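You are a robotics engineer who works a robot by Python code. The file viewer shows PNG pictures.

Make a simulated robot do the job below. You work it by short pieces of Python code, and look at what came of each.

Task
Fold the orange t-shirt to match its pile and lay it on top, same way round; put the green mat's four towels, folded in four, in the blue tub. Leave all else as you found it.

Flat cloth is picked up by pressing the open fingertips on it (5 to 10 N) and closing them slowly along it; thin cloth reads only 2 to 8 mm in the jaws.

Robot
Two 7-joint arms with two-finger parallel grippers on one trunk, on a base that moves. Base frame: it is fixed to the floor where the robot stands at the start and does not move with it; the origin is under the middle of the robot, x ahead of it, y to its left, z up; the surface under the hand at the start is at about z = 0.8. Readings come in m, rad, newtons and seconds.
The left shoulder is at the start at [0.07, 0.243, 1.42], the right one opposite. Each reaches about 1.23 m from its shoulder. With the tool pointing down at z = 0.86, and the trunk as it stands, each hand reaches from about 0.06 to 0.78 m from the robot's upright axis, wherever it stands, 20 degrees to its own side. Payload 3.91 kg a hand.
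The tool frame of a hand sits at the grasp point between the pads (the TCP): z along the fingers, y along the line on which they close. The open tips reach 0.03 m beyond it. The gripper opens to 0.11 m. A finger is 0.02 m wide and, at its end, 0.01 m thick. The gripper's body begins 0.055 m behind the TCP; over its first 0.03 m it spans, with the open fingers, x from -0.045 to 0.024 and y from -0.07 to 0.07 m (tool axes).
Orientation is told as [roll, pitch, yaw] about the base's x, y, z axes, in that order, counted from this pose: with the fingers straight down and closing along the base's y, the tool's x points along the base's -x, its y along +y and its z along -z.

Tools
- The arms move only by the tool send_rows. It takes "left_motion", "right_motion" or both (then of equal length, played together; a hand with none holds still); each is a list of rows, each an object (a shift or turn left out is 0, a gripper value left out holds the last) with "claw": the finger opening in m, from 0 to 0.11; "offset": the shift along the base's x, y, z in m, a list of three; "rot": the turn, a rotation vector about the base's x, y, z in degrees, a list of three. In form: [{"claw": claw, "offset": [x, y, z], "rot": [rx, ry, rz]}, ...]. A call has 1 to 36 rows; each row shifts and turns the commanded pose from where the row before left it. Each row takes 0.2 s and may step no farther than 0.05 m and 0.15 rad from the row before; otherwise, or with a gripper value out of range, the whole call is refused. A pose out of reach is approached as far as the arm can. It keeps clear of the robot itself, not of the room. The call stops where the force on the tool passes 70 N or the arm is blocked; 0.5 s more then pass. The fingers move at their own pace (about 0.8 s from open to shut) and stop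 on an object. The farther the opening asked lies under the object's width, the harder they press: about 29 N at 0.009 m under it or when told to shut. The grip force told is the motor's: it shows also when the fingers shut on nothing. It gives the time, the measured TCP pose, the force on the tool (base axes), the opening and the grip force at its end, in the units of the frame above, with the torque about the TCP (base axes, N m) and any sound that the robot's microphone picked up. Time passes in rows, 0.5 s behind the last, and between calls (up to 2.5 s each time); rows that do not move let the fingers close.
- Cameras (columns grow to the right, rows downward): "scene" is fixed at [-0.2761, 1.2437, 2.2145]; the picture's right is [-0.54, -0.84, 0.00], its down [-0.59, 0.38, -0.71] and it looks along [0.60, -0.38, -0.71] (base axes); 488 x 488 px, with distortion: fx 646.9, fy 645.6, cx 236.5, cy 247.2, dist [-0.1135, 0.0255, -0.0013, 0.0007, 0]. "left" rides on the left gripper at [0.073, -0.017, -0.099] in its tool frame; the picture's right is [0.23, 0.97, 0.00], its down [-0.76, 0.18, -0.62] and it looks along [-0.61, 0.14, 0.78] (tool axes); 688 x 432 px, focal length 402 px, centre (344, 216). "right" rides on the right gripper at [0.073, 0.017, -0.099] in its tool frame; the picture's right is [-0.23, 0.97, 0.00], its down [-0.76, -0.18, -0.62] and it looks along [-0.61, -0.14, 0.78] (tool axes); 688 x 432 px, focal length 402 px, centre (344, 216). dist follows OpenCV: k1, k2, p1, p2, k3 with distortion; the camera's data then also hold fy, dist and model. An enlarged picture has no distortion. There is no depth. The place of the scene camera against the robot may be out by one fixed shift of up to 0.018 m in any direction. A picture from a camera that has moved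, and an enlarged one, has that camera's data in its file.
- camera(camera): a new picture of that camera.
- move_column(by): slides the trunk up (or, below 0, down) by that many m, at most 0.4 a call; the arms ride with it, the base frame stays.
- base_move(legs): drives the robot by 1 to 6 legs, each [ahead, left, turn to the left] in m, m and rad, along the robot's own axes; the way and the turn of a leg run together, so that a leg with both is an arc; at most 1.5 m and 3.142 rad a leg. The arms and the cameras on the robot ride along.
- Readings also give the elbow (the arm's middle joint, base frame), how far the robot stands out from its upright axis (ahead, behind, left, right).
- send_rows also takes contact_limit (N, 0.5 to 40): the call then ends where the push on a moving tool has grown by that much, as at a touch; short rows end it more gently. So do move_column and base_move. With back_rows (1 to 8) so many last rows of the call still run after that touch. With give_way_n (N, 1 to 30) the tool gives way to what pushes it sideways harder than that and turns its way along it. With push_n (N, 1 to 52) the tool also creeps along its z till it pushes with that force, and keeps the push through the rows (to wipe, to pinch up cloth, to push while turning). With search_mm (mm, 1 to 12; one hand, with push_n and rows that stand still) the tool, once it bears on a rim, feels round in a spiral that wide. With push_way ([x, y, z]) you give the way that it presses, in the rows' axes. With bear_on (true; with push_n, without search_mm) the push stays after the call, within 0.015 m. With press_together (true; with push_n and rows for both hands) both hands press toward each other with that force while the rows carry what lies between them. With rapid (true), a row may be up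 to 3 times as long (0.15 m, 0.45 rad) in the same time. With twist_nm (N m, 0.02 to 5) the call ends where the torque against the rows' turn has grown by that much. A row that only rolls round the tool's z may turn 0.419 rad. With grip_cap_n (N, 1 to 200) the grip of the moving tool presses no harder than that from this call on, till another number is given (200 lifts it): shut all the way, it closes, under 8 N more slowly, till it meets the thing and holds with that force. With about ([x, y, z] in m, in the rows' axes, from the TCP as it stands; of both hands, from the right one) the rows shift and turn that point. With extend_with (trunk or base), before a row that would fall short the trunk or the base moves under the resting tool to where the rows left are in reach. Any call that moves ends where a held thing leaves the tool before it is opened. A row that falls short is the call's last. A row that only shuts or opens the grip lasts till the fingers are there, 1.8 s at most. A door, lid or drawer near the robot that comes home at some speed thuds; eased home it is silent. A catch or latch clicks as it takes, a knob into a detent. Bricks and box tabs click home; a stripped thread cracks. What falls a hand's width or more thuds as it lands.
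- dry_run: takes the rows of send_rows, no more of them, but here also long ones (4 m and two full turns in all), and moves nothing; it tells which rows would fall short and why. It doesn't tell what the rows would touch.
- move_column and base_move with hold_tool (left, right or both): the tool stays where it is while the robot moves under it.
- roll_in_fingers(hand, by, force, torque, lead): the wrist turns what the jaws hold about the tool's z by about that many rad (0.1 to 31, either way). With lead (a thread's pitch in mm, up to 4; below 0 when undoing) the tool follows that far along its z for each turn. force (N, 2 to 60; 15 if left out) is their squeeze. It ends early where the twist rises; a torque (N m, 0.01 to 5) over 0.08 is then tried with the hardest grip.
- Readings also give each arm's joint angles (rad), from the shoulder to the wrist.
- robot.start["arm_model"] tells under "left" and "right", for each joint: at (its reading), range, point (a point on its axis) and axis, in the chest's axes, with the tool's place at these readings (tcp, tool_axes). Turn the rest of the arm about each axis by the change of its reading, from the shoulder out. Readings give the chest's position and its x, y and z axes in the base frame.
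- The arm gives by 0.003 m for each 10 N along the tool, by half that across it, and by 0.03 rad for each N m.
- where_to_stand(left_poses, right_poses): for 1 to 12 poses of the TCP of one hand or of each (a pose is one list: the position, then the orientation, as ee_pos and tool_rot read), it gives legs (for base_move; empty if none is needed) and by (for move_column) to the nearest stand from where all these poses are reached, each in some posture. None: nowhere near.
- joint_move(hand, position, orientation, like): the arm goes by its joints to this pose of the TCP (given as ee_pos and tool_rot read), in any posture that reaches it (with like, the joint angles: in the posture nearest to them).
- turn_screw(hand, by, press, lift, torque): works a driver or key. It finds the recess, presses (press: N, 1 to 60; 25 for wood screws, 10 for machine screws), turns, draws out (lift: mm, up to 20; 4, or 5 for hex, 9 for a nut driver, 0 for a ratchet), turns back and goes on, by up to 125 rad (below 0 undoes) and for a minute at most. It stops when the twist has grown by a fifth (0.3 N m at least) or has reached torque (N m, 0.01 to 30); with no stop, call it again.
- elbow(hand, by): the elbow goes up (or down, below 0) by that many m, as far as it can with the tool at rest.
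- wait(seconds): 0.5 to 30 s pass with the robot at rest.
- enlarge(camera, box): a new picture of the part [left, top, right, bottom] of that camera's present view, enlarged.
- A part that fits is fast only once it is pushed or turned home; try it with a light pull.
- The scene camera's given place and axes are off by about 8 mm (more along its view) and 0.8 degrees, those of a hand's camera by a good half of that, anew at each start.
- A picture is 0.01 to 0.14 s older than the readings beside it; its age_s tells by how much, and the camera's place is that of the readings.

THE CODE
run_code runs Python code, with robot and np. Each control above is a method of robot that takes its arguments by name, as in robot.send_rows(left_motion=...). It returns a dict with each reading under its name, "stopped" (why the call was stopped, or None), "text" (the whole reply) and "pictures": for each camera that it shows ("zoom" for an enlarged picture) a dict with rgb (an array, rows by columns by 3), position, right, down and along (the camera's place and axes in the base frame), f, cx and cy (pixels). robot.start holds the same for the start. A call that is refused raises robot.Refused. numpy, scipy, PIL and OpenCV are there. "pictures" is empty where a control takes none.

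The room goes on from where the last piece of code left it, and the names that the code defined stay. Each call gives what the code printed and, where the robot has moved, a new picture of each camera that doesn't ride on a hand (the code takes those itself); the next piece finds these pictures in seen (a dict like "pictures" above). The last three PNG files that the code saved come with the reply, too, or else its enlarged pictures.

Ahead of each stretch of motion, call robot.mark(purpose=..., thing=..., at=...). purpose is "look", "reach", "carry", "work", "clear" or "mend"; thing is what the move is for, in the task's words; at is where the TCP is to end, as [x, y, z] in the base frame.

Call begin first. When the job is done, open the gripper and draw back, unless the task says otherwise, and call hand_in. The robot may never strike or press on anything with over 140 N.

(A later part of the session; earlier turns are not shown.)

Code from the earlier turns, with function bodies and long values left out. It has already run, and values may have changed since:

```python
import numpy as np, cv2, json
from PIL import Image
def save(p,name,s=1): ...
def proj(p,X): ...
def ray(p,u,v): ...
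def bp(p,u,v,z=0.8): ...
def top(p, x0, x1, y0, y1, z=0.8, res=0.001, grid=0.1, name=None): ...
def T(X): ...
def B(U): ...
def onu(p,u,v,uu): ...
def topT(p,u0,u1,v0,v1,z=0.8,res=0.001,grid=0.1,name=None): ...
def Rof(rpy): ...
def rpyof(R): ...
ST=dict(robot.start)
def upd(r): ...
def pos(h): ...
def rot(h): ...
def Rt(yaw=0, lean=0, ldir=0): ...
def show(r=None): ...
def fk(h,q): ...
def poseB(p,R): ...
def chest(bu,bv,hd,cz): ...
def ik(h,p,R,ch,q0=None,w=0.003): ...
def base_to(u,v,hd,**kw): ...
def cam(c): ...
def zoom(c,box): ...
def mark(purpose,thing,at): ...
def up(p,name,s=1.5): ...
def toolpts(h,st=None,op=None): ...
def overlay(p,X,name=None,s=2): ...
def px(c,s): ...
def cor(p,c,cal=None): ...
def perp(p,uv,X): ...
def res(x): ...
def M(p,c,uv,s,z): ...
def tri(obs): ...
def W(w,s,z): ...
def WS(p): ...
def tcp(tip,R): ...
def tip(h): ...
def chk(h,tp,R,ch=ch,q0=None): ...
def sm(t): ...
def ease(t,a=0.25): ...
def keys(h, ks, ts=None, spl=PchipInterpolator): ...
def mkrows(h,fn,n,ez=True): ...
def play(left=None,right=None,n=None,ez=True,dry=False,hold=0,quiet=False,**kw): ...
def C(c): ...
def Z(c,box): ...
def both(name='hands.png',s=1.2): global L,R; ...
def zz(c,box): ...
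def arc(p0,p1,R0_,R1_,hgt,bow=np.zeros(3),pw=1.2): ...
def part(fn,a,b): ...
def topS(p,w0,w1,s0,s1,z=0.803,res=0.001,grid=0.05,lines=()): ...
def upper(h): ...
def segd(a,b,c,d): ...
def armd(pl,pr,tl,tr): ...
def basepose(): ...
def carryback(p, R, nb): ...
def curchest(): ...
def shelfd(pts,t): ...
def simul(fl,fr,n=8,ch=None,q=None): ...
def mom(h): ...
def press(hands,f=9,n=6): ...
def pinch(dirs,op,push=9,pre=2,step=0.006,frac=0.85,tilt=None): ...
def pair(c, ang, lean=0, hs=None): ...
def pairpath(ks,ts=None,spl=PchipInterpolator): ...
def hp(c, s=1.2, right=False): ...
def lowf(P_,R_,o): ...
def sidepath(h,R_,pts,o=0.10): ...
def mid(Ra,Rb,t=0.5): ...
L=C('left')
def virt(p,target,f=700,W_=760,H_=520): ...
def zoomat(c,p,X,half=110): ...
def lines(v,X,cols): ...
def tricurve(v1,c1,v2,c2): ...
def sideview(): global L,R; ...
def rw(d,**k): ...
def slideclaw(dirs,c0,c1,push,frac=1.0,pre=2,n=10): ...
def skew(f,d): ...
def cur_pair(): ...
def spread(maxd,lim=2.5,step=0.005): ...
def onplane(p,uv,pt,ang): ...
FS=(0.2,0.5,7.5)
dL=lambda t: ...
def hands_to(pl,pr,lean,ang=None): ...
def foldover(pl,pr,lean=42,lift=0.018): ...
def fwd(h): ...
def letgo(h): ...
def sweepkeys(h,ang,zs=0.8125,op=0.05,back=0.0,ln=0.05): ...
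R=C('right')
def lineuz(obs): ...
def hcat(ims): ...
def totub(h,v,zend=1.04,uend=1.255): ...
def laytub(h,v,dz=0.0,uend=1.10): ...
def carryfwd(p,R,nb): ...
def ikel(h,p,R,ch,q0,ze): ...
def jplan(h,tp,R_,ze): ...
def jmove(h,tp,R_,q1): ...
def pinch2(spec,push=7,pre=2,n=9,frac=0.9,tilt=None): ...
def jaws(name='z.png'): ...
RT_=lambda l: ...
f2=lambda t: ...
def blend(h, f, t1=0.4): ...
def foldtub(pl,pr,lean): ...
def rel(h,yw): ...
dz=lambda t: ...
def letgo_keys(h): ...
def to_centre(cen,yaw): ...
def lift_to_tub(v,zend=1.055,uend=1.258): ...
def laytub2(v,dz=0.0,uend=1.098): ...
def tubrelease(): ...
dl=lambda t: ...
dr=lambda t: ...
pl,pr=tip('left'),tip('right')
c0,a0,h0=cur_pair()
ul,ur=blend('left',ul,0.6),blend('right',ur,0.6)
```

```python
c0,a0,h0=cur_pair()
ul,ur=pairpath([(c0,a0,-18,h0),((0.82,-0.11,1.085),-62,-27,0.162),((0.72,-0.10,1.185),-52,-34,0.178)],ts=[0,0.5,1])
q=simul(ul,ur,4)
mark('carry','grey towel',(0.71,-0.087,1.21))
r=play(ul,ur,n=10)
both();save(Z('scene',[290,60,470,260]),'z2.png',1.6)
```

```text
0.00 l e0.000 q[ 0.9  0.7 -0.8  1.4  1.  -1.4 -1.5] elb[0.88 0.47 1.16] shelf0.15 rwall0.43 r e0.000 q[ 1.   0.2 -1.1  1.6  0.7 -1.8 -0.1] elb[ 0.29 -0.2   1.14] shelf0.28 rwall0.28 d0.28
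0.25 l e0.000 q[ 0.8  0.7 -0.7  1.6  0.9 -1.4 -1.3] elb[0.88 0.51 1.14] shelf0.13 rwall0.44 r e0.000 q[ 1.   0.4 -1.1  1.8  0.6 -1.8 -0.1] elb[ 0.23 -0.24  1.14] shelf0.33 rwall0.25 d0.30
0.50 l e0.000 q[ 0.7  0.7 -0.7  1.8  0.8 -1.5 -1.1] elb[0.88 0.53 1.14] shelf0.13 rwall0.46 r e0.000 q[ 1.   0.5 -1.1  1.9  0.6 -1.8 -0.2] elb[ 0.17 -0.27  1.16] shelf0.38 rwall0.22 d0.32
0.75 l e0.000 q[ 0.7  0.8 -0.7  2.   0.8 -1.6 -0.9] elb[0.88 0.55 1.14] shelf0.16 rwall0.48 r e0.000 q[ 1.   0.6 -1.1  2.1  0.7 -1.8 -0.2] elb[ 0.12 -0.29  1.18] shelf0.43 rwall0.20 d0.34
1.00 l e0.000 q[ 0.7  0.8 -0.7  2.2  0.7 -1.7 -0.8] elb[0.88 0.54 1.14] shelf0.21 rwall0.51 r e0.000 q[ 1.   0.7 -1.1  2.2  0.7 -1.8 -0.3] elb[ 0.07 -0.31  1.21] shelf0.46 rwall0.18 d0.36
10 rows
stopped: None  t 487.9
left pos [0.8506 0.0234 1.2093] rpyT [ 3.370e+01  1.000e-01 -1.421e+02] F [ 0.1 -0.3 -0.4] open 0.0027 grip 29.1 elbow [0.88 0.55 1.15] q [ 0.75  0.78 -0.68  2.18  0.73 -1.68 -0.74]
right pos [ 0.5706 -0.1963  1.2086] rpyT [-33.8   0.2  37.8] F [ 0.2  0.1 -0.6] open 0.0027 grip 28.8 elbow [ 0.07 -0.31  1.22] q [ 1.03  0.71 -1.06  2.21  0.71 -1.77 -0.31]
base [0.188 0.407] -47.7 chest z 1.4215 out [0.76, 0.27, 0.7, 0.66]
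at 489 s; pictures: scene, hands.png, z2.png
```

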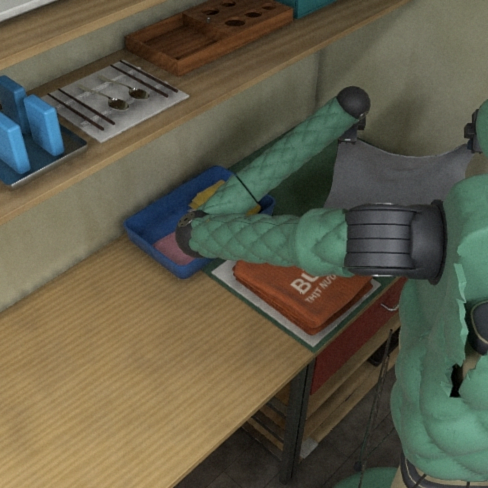

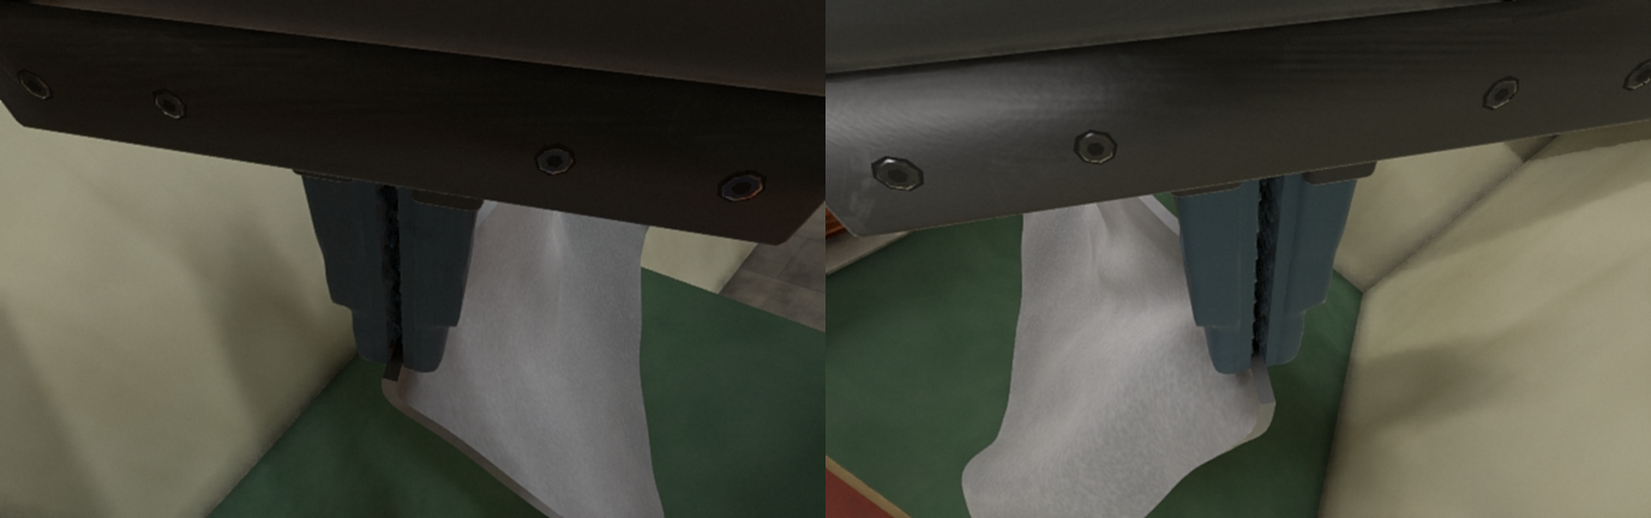

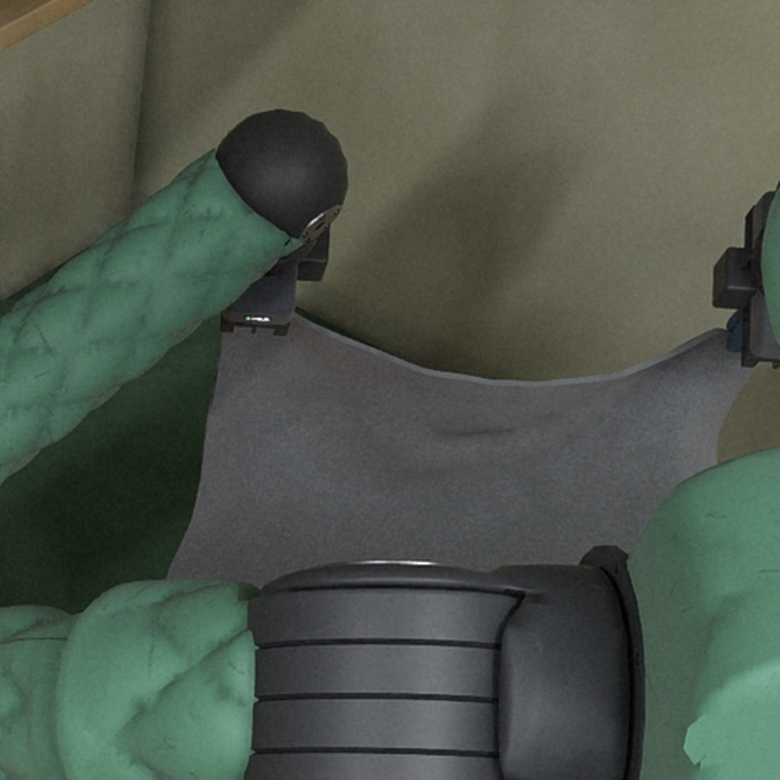

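```python
mark('work','grey towel',pos('left')+[0.008,0.006,0])
spread(0.012,lim=1.3,step=0.004)
if min(ST['left_opening'],ST['right_opening'])>0.002:
    mark('carry','grey towel',(0.9,0.64,1.21))
    base_to(*FS)
both();print(cur_pair())
```

```text
stopped: None  t 490.0
left pos [0.8594 0.0311 1.2097] rpyT [ 3.370e+01  1.000e-01 -1.421e+02] F [-0.5 -0.7 -0.5] open 0.0027 grip 29.2 elbow [0.88 0.56 1.15] q [ 0.74  0.8  -0.66  2.18  0.74 -1.67 -0.76]
right pos [ 0.5611 -0.2037  1.2088] rpyT [-33.8   0.1  37.8] F [ 0.6  0.7 -0.3] open 0.0027 grip 29.0 elbow [ 0.05 -0.31  1.22] q [ 1.02  0.74 -1.05  2.22  0.71 -1.76 -0.32]
base [0.188 0.407] -47.6 chest z 1.4216 out [0.76, 0.27, 0.71, 0.68]
(array([ 0.72047169, -0.09946552,  1.18430516]), np.float64(-51.78036416163257), np.float64(0.18990899850948953))
stopped: None  t 493.6
left pos [0.8943 0.8361 1.2089] rpyT [ 33.8   0.1 -87.1] F [ 0.4 -0.2 -0.7] open 0.0027 grip 29.1 elbow [0.47 1.16 1.15] q [ 0.74  0.81 -0.66  2.18  0.74 -1.67 -0.76]
right pos [0.9153 0.4561 1.209 ] rpyT [-33.8   0.1  93.2] F [-0.   0.4 -0.4] open 0.0027 grip 29.3 elbow [ 0.71 -0.02  1.22] q [ 1.02  0.74 -1.05  2.22  0.72 -1.75 -0.33]
base [0.201 0.501] 7.6 chest z 1.4216 out [0.76, 0.27, 0.71, 0.68]
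(array([0.92146538, 0.64697039, 1.18402183]), np.float64(3.154106114175974), np.float64(0.1902978194545576))
at 494 s; pictures: scene, hands.png
```

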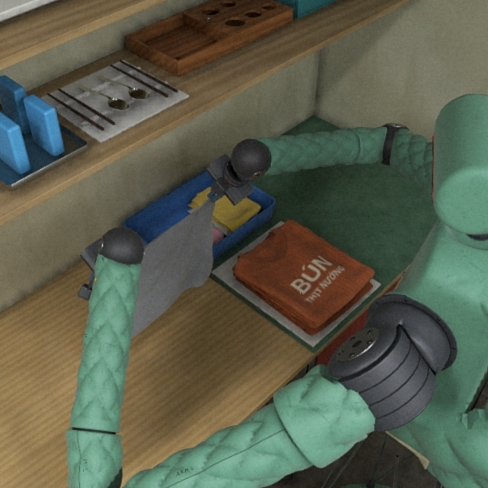

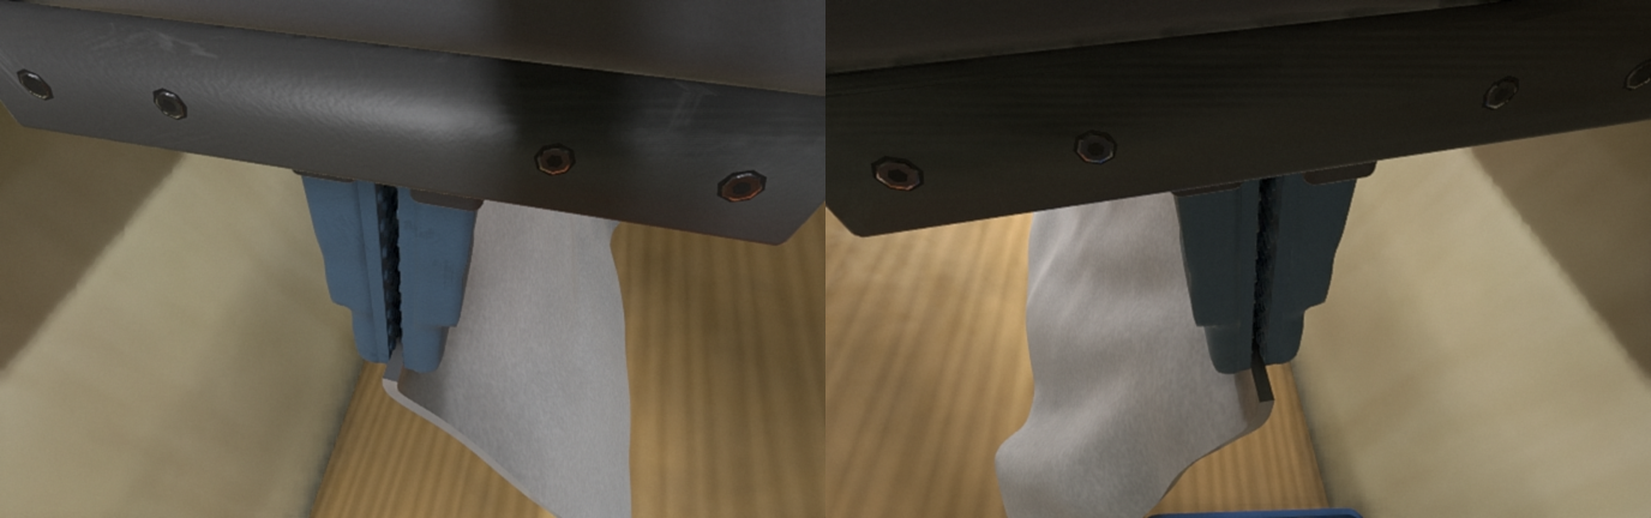

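```python
c0,a0,h0=cur_pair();VC=0.70
vl,vr=pairpath([(c0,a0,-34,h0),((0.915,VC,1.112),0,-28,0.19),((0.878,VC,1.047),0,-22,0.19),((0.80,VC,0.98),0,-14,0.19),((0.73,VC,0.937),0,-4,0.19)],ts=[0,0.25,0.47,0.74,1])
mark('work','grey towel',(0.728,VC,0.967))
r=play(vl,vr,n=13)
both();zs=Z('scene',[40,260,268,488]);save(zs,'z.png',1.6)
```

```text
13 rows
stopped: None  t 497.6
left pos [0.7291 0.8889 0.9673] rpyT [  4.1   0.  -90.1] F [ 0.1 -0.3 -0.2] open 0.0027 grip 29.1 elbow [0.32 1.21 1.14] q [ 0.39  1.   -0.74  2.17  0.93 -1.59 -0.82]
right pos [0.7284 0.5092 0.9669] rpyT [-3.9  0.  89.8] F [ 0.2  0.3 -0.5] open 0.0027 grip 29.0 elbow [0.64 0.02 1.08] q [ 0.69  0.64 -1.2   2.2   0.81 -1.77 -0.1 ]
base [0.201 0.501] 7.6 chest z 1.4215 out [0.63, 0.27, 0.78, 0.62]
at 498 s; pictures: scene, hands.png, z.png
```

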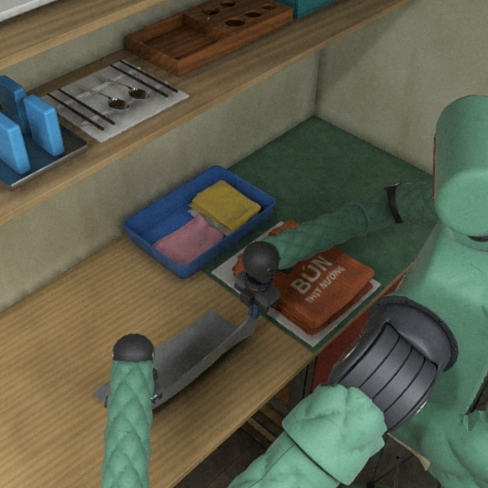

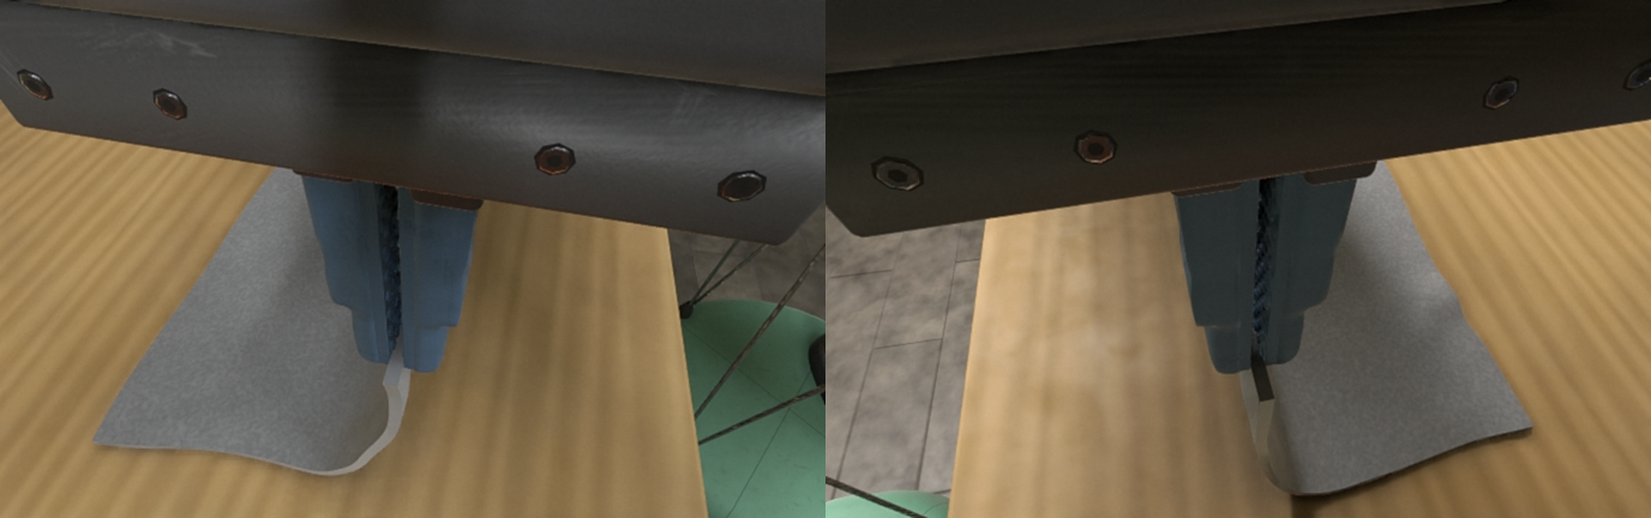

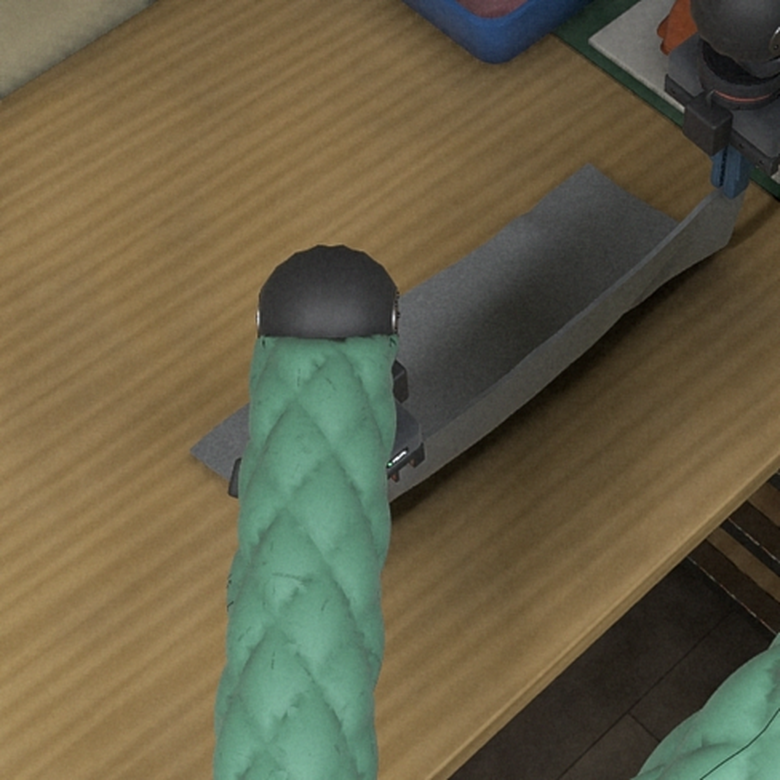

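```python
cl=T(bp(L,*hp((93,441)),0.803));cr=T(bp(R,*hp((1532,428),right=True),0.803));print(cl.round(4),cr.round(4),np.linalg.norm(cl-cr))
d=(cl-cr)/np.linalg.norm(cl-cr);f_=np.array([d[1],-d[0],0]);m_=(cl+cr)/2+d*0.0015-f_*0.008
pl,pr=m_+d*0.189,m_-d*0.189;pl[2]=pr[2]=0.822;print(pl,pr)
assert 0.87<pl[0]<0.93 and 0.87<pr[0]<0.93
fl,fr=foldover(pl,pr,lean=40)
mark('work','grey towel',(m_[0]+0.019,m_[1],0.845))
r=play(fl,fr,n=10)
both();zs=Z('scene',[60,280,260,470]);save(zs,'z.png',1.6)
```

```text
[0.9172 0.9125 0.803 ] [0.9038 0.4987 0.803 ] 0.4139833347325
[0.90865651 0.89629066 0.822     ] [0.8964155  0.51848891 0.822     ]
10 rows
stopped: None  t 500.3
left pos [0.9269 0.8963 0.8446] rpyT [-40.1   0.1 -91.6] F [-0.3 -0.4  0.2] open 0.0027 grip 28.9 elbow [0.6  1.07 1.17] q [ 1.    0.58 -1.4   1.14  1.47 -1.88 -1.14]
right pos [0.9154 0.518  0.8452] rpyT [40.  -0.1 88.3] F [0.  0.2 0. ] open 0.0027 grip 28.9 elbow [0.71 0.14 1.1 ] q [ 0.85  0.41 -1.2   1.3   1.5  -1.82 -0.58]
base [0.201 0.501] 7.6 chest z 1.4221 out [0.96, 0.27, 0.6, 0.52]
at 500 s; pictures: scene, hands.png, z.png
```

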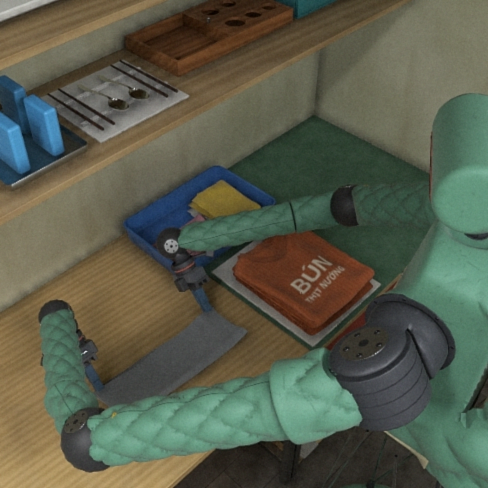

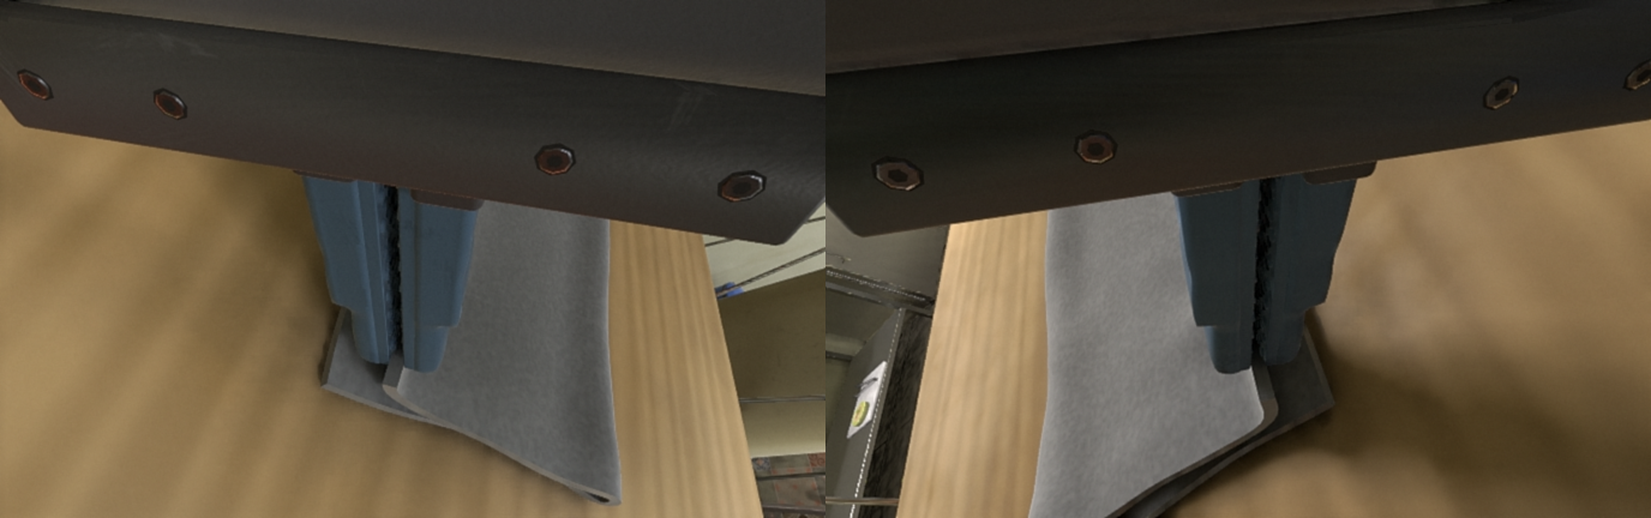

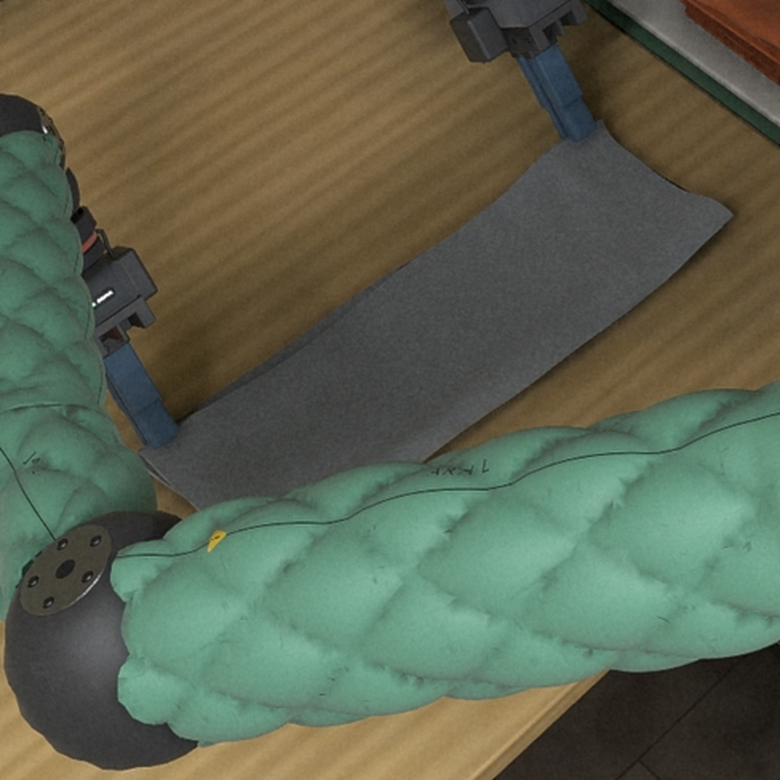

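```python
fl,fr,RC=to_centre((0.833,0.706,0.852),-2)
mark('reach','grey towel',(0.833,0.706,0.882))
r=play(fl,fr,ez=False)
both();zs=Z('scene',[60,280,260,470]);save(zs,'z.png',1.6)
a=topT(zs,0.68,0.96,0.46,0.98,z=0.808,res=0.0006,grid=0.05);b=topT(R,0.68,0.96,0.46,0.98,z=0.808,res=0.0006,grid=0.05)
Image.fromarray(np.vstack([a,b])).save('t.png')
```

```text
17 rows
stopped: None  t 504.3
left pos [0.9109 0.9395 0.9901] rpyT [   0.     0.  -112.4] F [ 0.8 -0.2  0.4] open 0.0418 grip 0.0 elbow [0.49 1.21 1.28] q [ 1.12  0.96 -1.41  1.74  1.27 -1.4  -1.3 ]
right pos [0.8331 0.7061 0.8819] rpyT [-0.2 -0.4 -2. ] F [-0.2  0.  -0.4] open 0.0687 grip 0.1 elbow [0.71 0.21 1.07] q [ 0.84  0.27 -1.33  1.65  0.86 -1.63  1.44]
base [0.201 0.501] 7.6 chest z 1.4212 out [0.82, 0.27, 0.76, 0.43]
at 504 s; pictures: scene, hands.png, z.png, t.png
```

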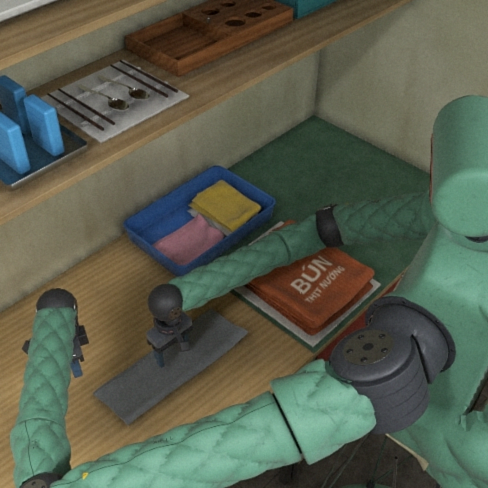

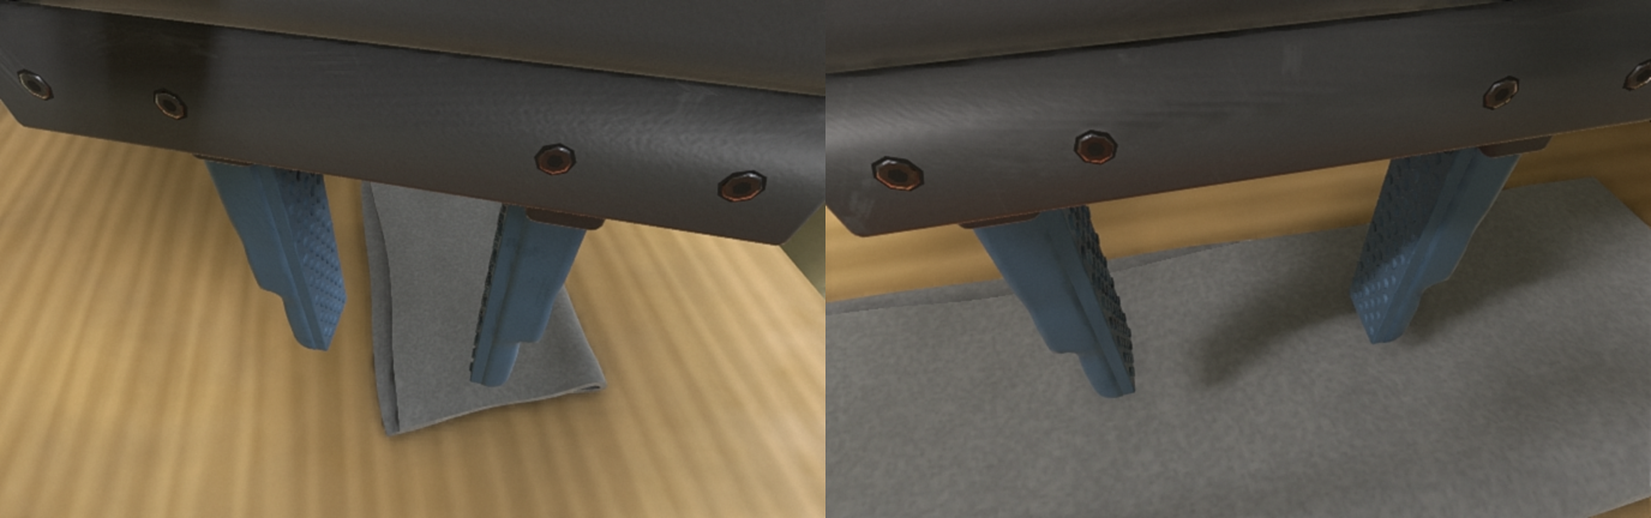

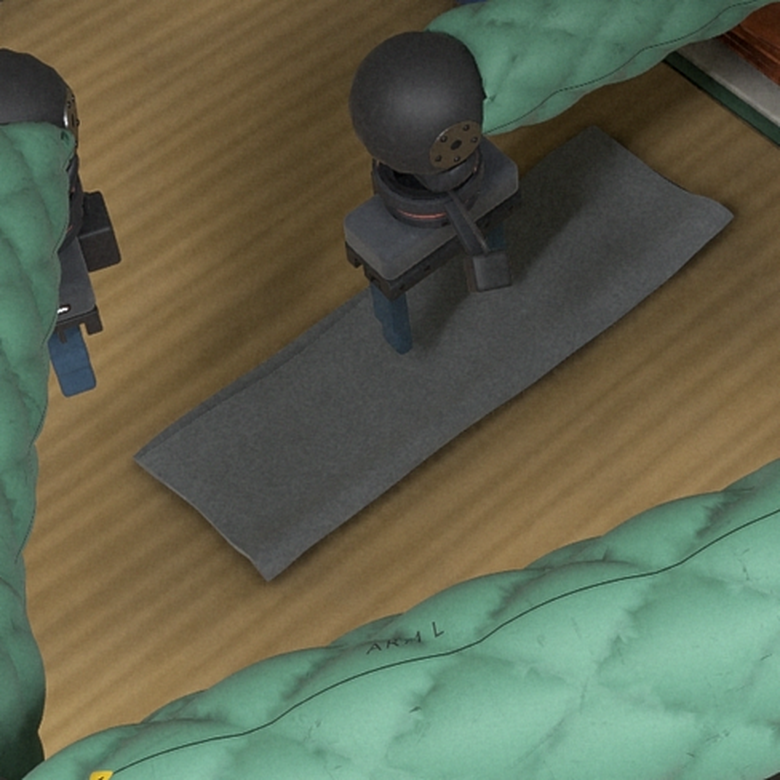

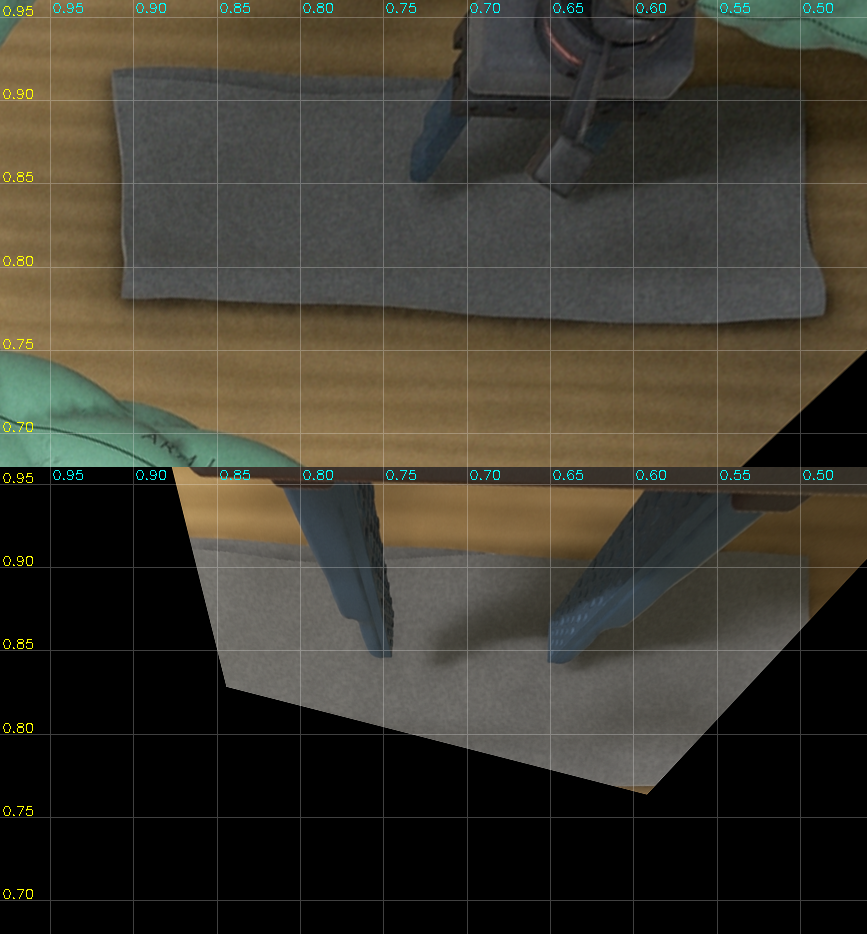

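```python
RC=Rt(-2)
r=play(None,keys('right',[((0.840,0.702,0.814),RC,0.07)]),n=3,quiet=True)
mark('work','grey towel',(0.840,0.702,0.836))
r=pinch({'right':(0,0)},0.07,push=10,pre=4,step=0.007,frac=0)
both();save(Z('scene',[60,280,260,470]),'z.png',1.6)
```

```text
stopped: None  t 509.1
left pos [0.9106 0.9398 0.9905] rpyT [-1.000e-01  0.000e+00 -1.123e+02] F [0.3 0.1 0. ] open 0.0418 grip 0.1 elbow [0.49 1.21 1.28] q [ 1.12  0.96 -1.41  1.74  1.27 -1.41 -1.3 ]
right pos [0.8402 0.7019 0.8359] rpyT [ 0.1  0.4 -2. ] F [-0.7 -0.7 10.4] open 0.0092 grip 28.5 elbow [0.7  0.22 1.06] q [ 0.8   0.26 -1.33  1.58  0.83 -1.56  1.39]
base [0.201 0.501] 7.6 chest z 1.4213 out [0.82, 0.27, 0.76, 0.43]
at 509 s; pictures: scene, hands.png, z.png
```

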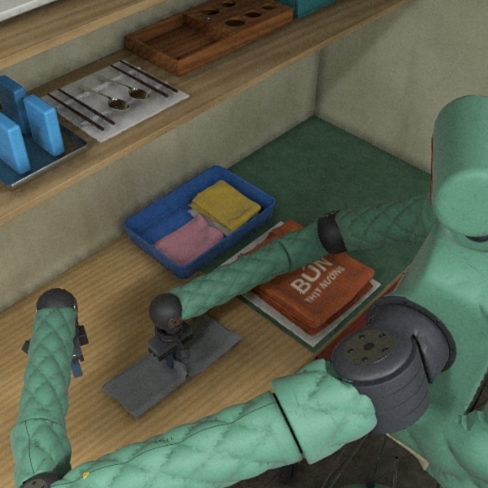

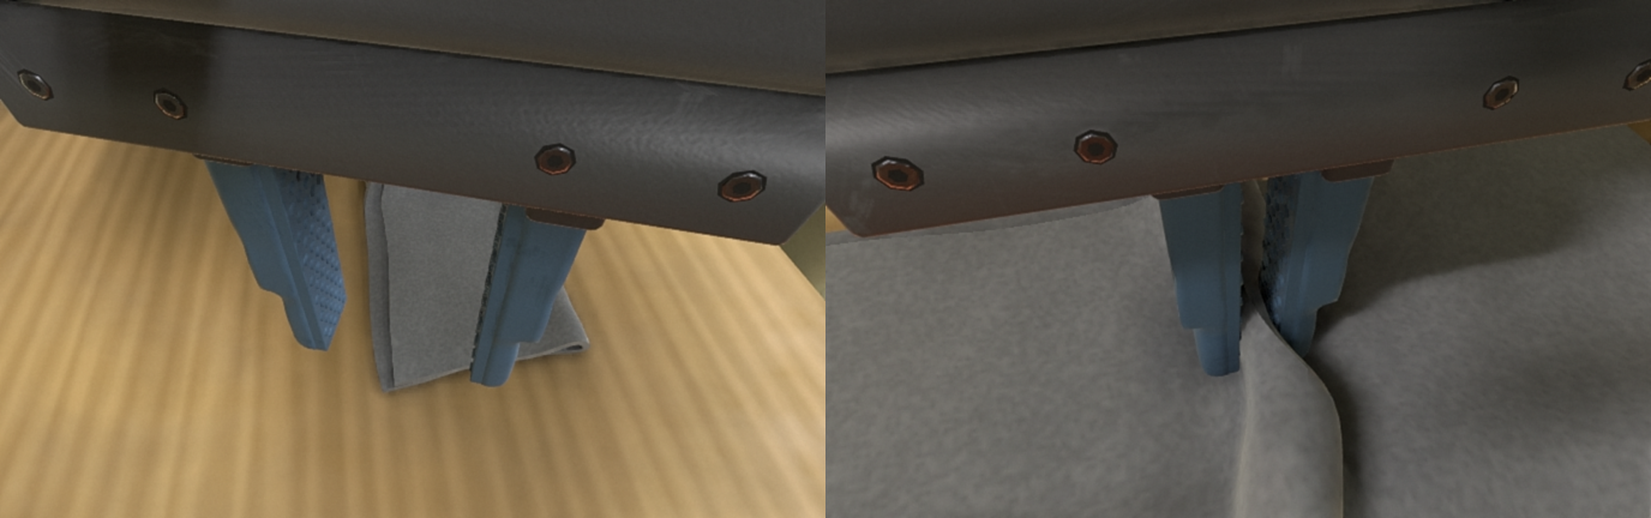

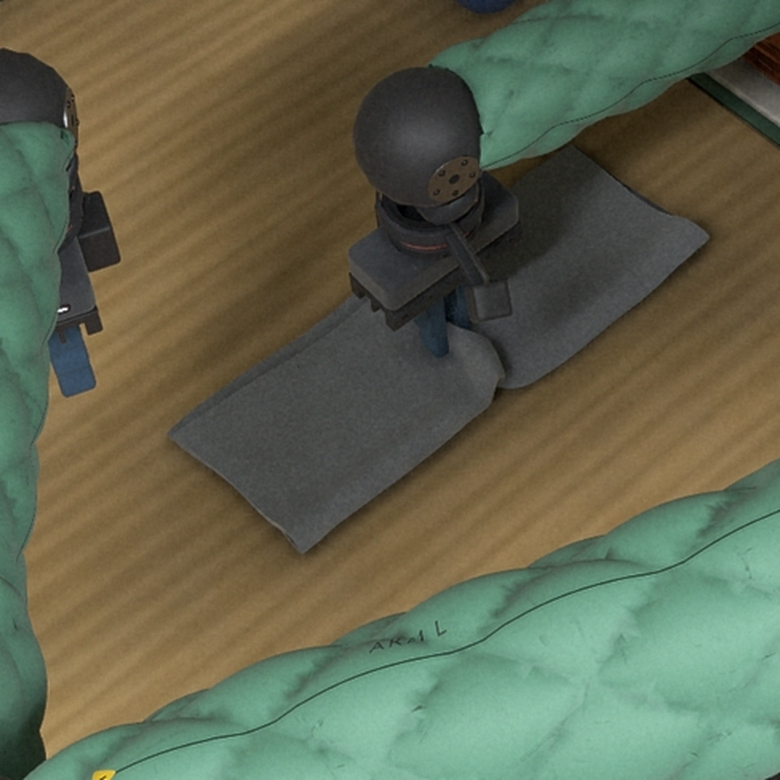

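```python
p=tip('right');R0_=rot('right');Re=Rt(90,35,180);VG=0.375
fr=keys('right',[(p+[0,0,0.12],R0_),(p+[0.008,-0.008,0.22],mid(R0_,Rt(22,14,180),0.25)),((0.92,0.635,1.08),Rt(24,15,180)),((1.05,0.52,1.092),Rt(54,30,180)),((1.19,0.41,1.08),Rt(80,35,180)),((1.256,VG,1.045),Re)],ts=[0.15,0.28,0.47,0.68,0.87,1])
q=simul(None,fr,6)
mark('carry','grey towel',(1.24,VG,1.07))
r=play(None,fr,n=28)
both();z2=Z('scene',[100,110,270,280]);save(z2,'z.png',1.7)
```

```text
0.00 l e0.000 q[ 1.1  0.9 -1.4  1.7  1.3 -1.4 -1.3] elb[0.5  1.2  1.28] shelf0.22 rwall1.24 r e0.000 q[ 0.8  0.2 -1.3  1.5  0.8 -1.6  1.4] elb[0.7  0.22 1.06] shelf0.39 rwall0.71 d0.25
0.17 l e0.000 q[ 1.1  0.9 -1.4  1.7  1.3 -1.4 -1.3] elb[0.5  1.2  1.28] shelf0.22 rwall1.24 r e0.000 q[ 0.9  0.3 -1.3  1.7  0.9 -1.7  1.4] elb[0.73 0.22 1.1 ] shelf0.27 rwall0.70 d0.25
0.33 l e0.000 q[ 1.1  0.9 -1.4  1.7  1.3 -1.4 -1.3] elb[0.5  1.2  1.28] shelf0.22 rwall1.24 r e0.000 q[ 1.   0.3 -1.2  1.8  1.  -1.8  1.3] elb[0.77 0.2  1.16] shelf0.20 rwall0.69 d0.26
0.50 l e0.000 q[ 1.1  0.9 -1.4  1.7  1.3 -1.4 -1.3] elb[0.5  1.2  1.28] shelf0.22 rwall1.24 r e0.000 q[ 1.1  0.4 -1.3  1.9  0.9 -1.7  0.9] elb[0.79 0.14 1.22] shelf0.16 rwall0.62 d0.32
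0.67 l e0.000 q[ 1.1  0.9 -1.4  1.7  1.3 -1.4 -1.3] elb[0.5  1.2  1.28] shelf0.22 rwall1.24 r e0.000 q[ 1.2  0.6 -1.4  1.8  0.8 -1.5  0.4] elb[0.78 0.05 1.27] shelf0.12 rwall0.54 d0.42
0.83 l e0.000 q[ 1.1  0.9 -1.4  1.7  1.3 -1.4 -1.3] elb[0.5  1.2  1.28] shelf0.22 rwall1.24 r e0.000 q[ 1.3  0.7 -1.5  1.6  0.8 -1.2 -0.1] elb[0.76 0.01 1.31] shelf0.11 rwall0.50 d0.54
1.00 l e0.000 q[ 1.1  0.9 -1.4  1.7  1.3 -1.4 -1.3] elb[0.5  1.2  1.28] shelf0.22 rwall1.24 r e0.000 q[ 1.3  0.6 -1.5  1.4  0.9 -1.  -0.5] elb[0.77 0.03 1.31] shelf0.12 rwall0.52 d0.61
28 rows
stopped: None  t 515.2
left pos [0.9107 0.9396 0.9905] rpyT [-1.000e-01  0.000e+00 -1.123e+02] F [-0.1 -0.3  0.2] open 0.0418 grip 0.1 elbow [0.49 1.21 1.28] q [ 1.12  0.96 -1.41  1.75  1.27 -1.4  -1.3 ]
right pos [1.2382 0.3744 1.0651] rpyT [-35.2   0.1  90.1] F [-0.1  0.  -0.5] open 0.0082 grip 27.8 elbow [0.77 0.02 1.31] q [ 1.32  0.67 -1.53  1.4   0.86 -1.05 -0.52]
base [0.201 0.501] 7.6 chest z 1.4222 out [1.04, 0.27, 0.76, 0.63]
at 516 s; pictures: scene, hands.png, z.png
```

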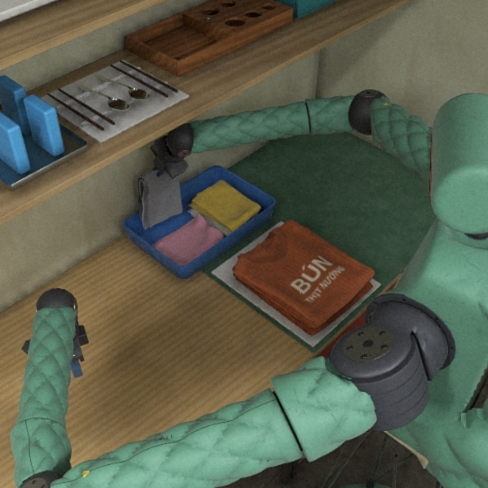

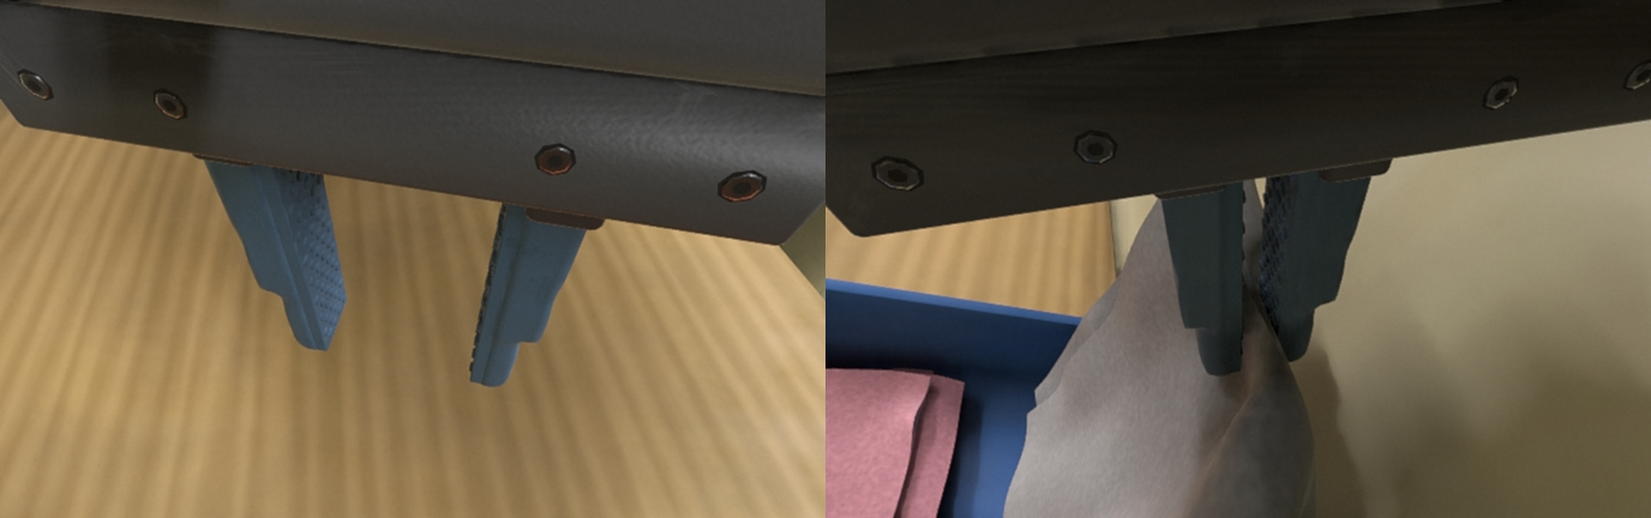

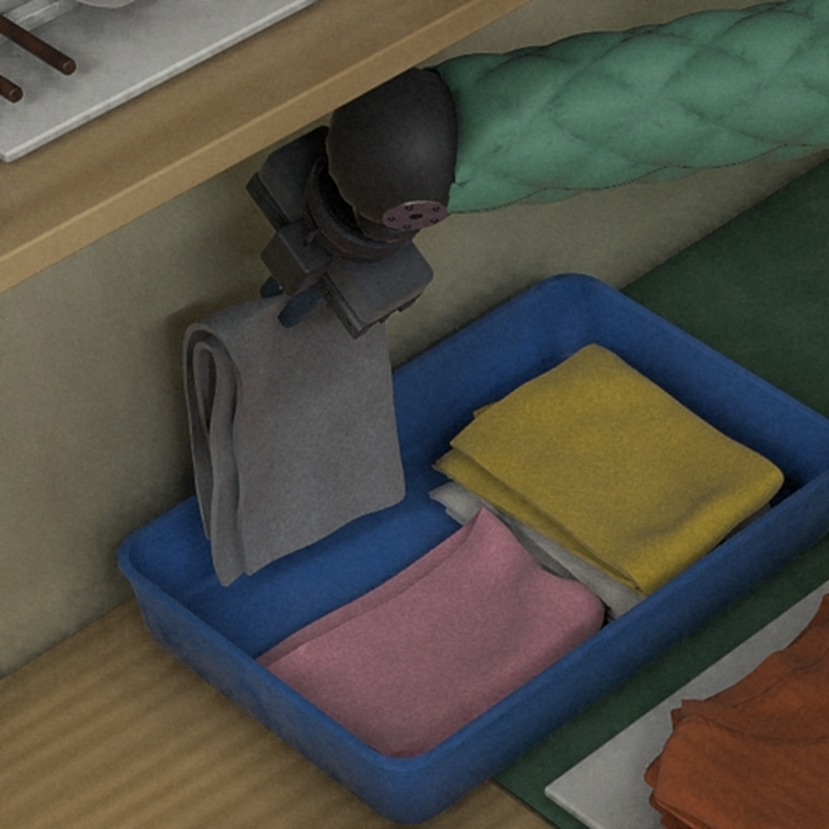

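```python
Re=Rt(90,35,180);v=0.373
fr=keys('right',[((1.256,v,1.018),Re),((1.274,v,0.999),Re),((1.25,v,0.968),Re),((1.20,v,0.93),Re),((1.145,v,0.893),Re),((1.096,v,0.868),Rt(90,37,180))],ts=[0.1,0.22,0.38,0.6,0.8,1])
mark('carry','grey towel',(1.078,v,0.892))
r=play(None,fr,n=15)
both();save(Z('scene',[115,160,255,290]),'z.png',1.7)
```

```text
15 rows
stopped: None  t 519.5
left pos [0.9109 0.9395 0.9901] rpyT [-1.000e-01  0.000e+00 -1.123e+02] F [0.2 0.1 0. ] open 0.0418 grip 0.2 elbow [0.49 1.21 1.28] q [ 1.12  0.96 -1.41  1.74  1.27 -1.4  -1.3 ]
right pos [1.0786 0.3732 0.8923] rpyT [-36.5  -0.1  89.9] F [ 0.1 -0.1 -0.3] open 0.0082 grip 28.1 elbow [ 0.71 -0.03  1.23] q [ 1.09  0.77 -1.6   1.66  0.5  -1.02 -0.18]
base [0.201 0.501] 7.6 chest z 1.4209 out [0.89, 0.27, 0.75, 0.68]
at 520 s; pictures: scene, hands.png, z.png
```

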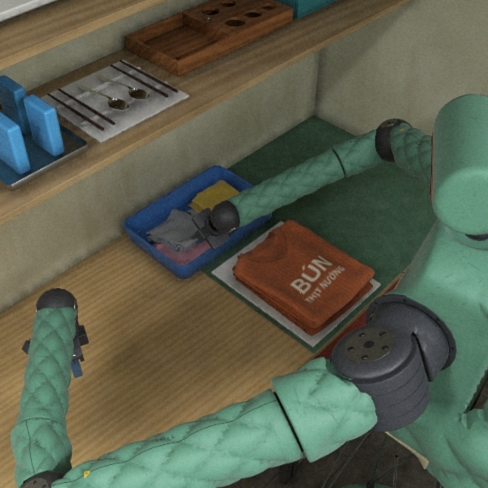

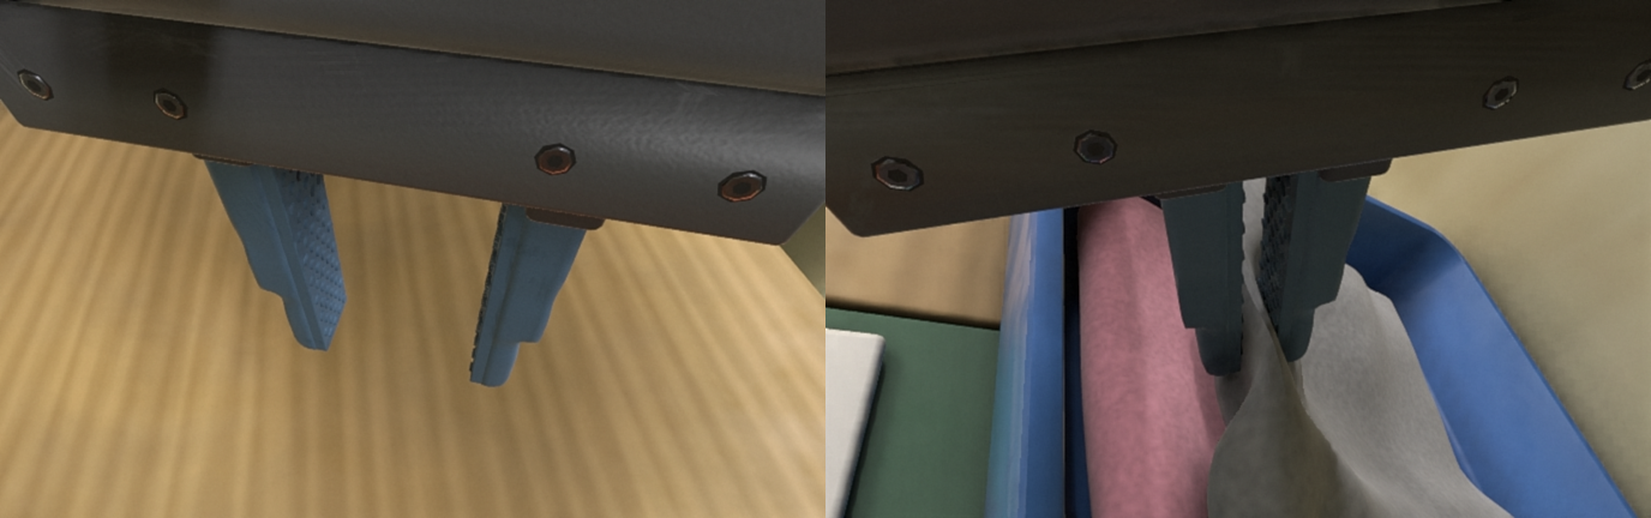

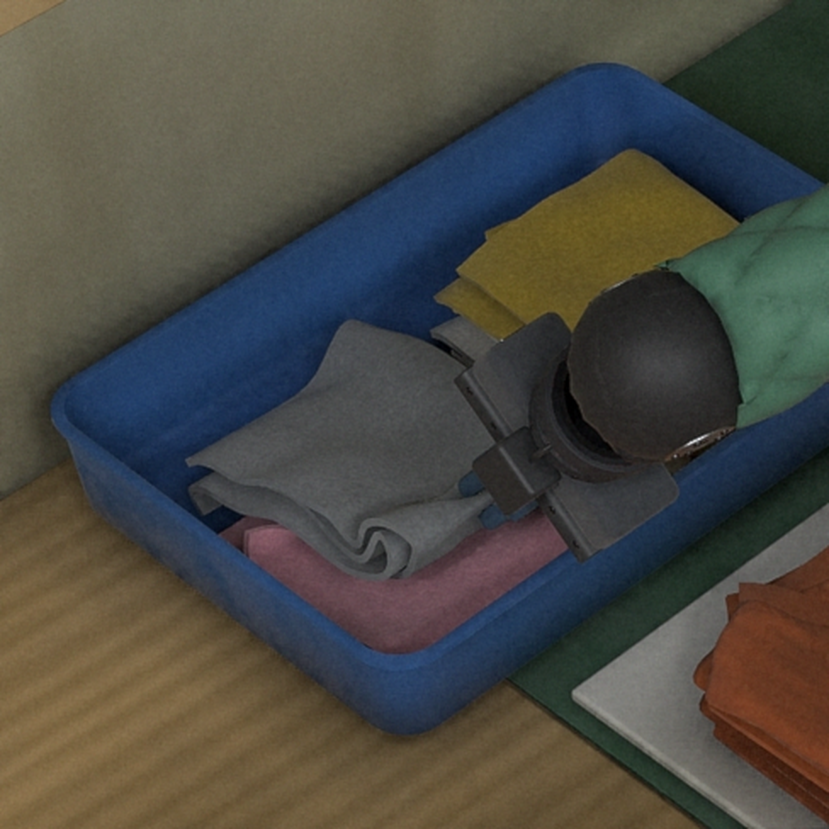

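```python
zs=Z('scene',[140,205,215,270]);save(zs,'z.png',1.9)
topT(zs,1.04,1.32,0.25,0.50,z=0.83,res=0.0004,grid=0.05,name='t.png');
```

```text
at 520 s; pictures: z.png, t.png
```

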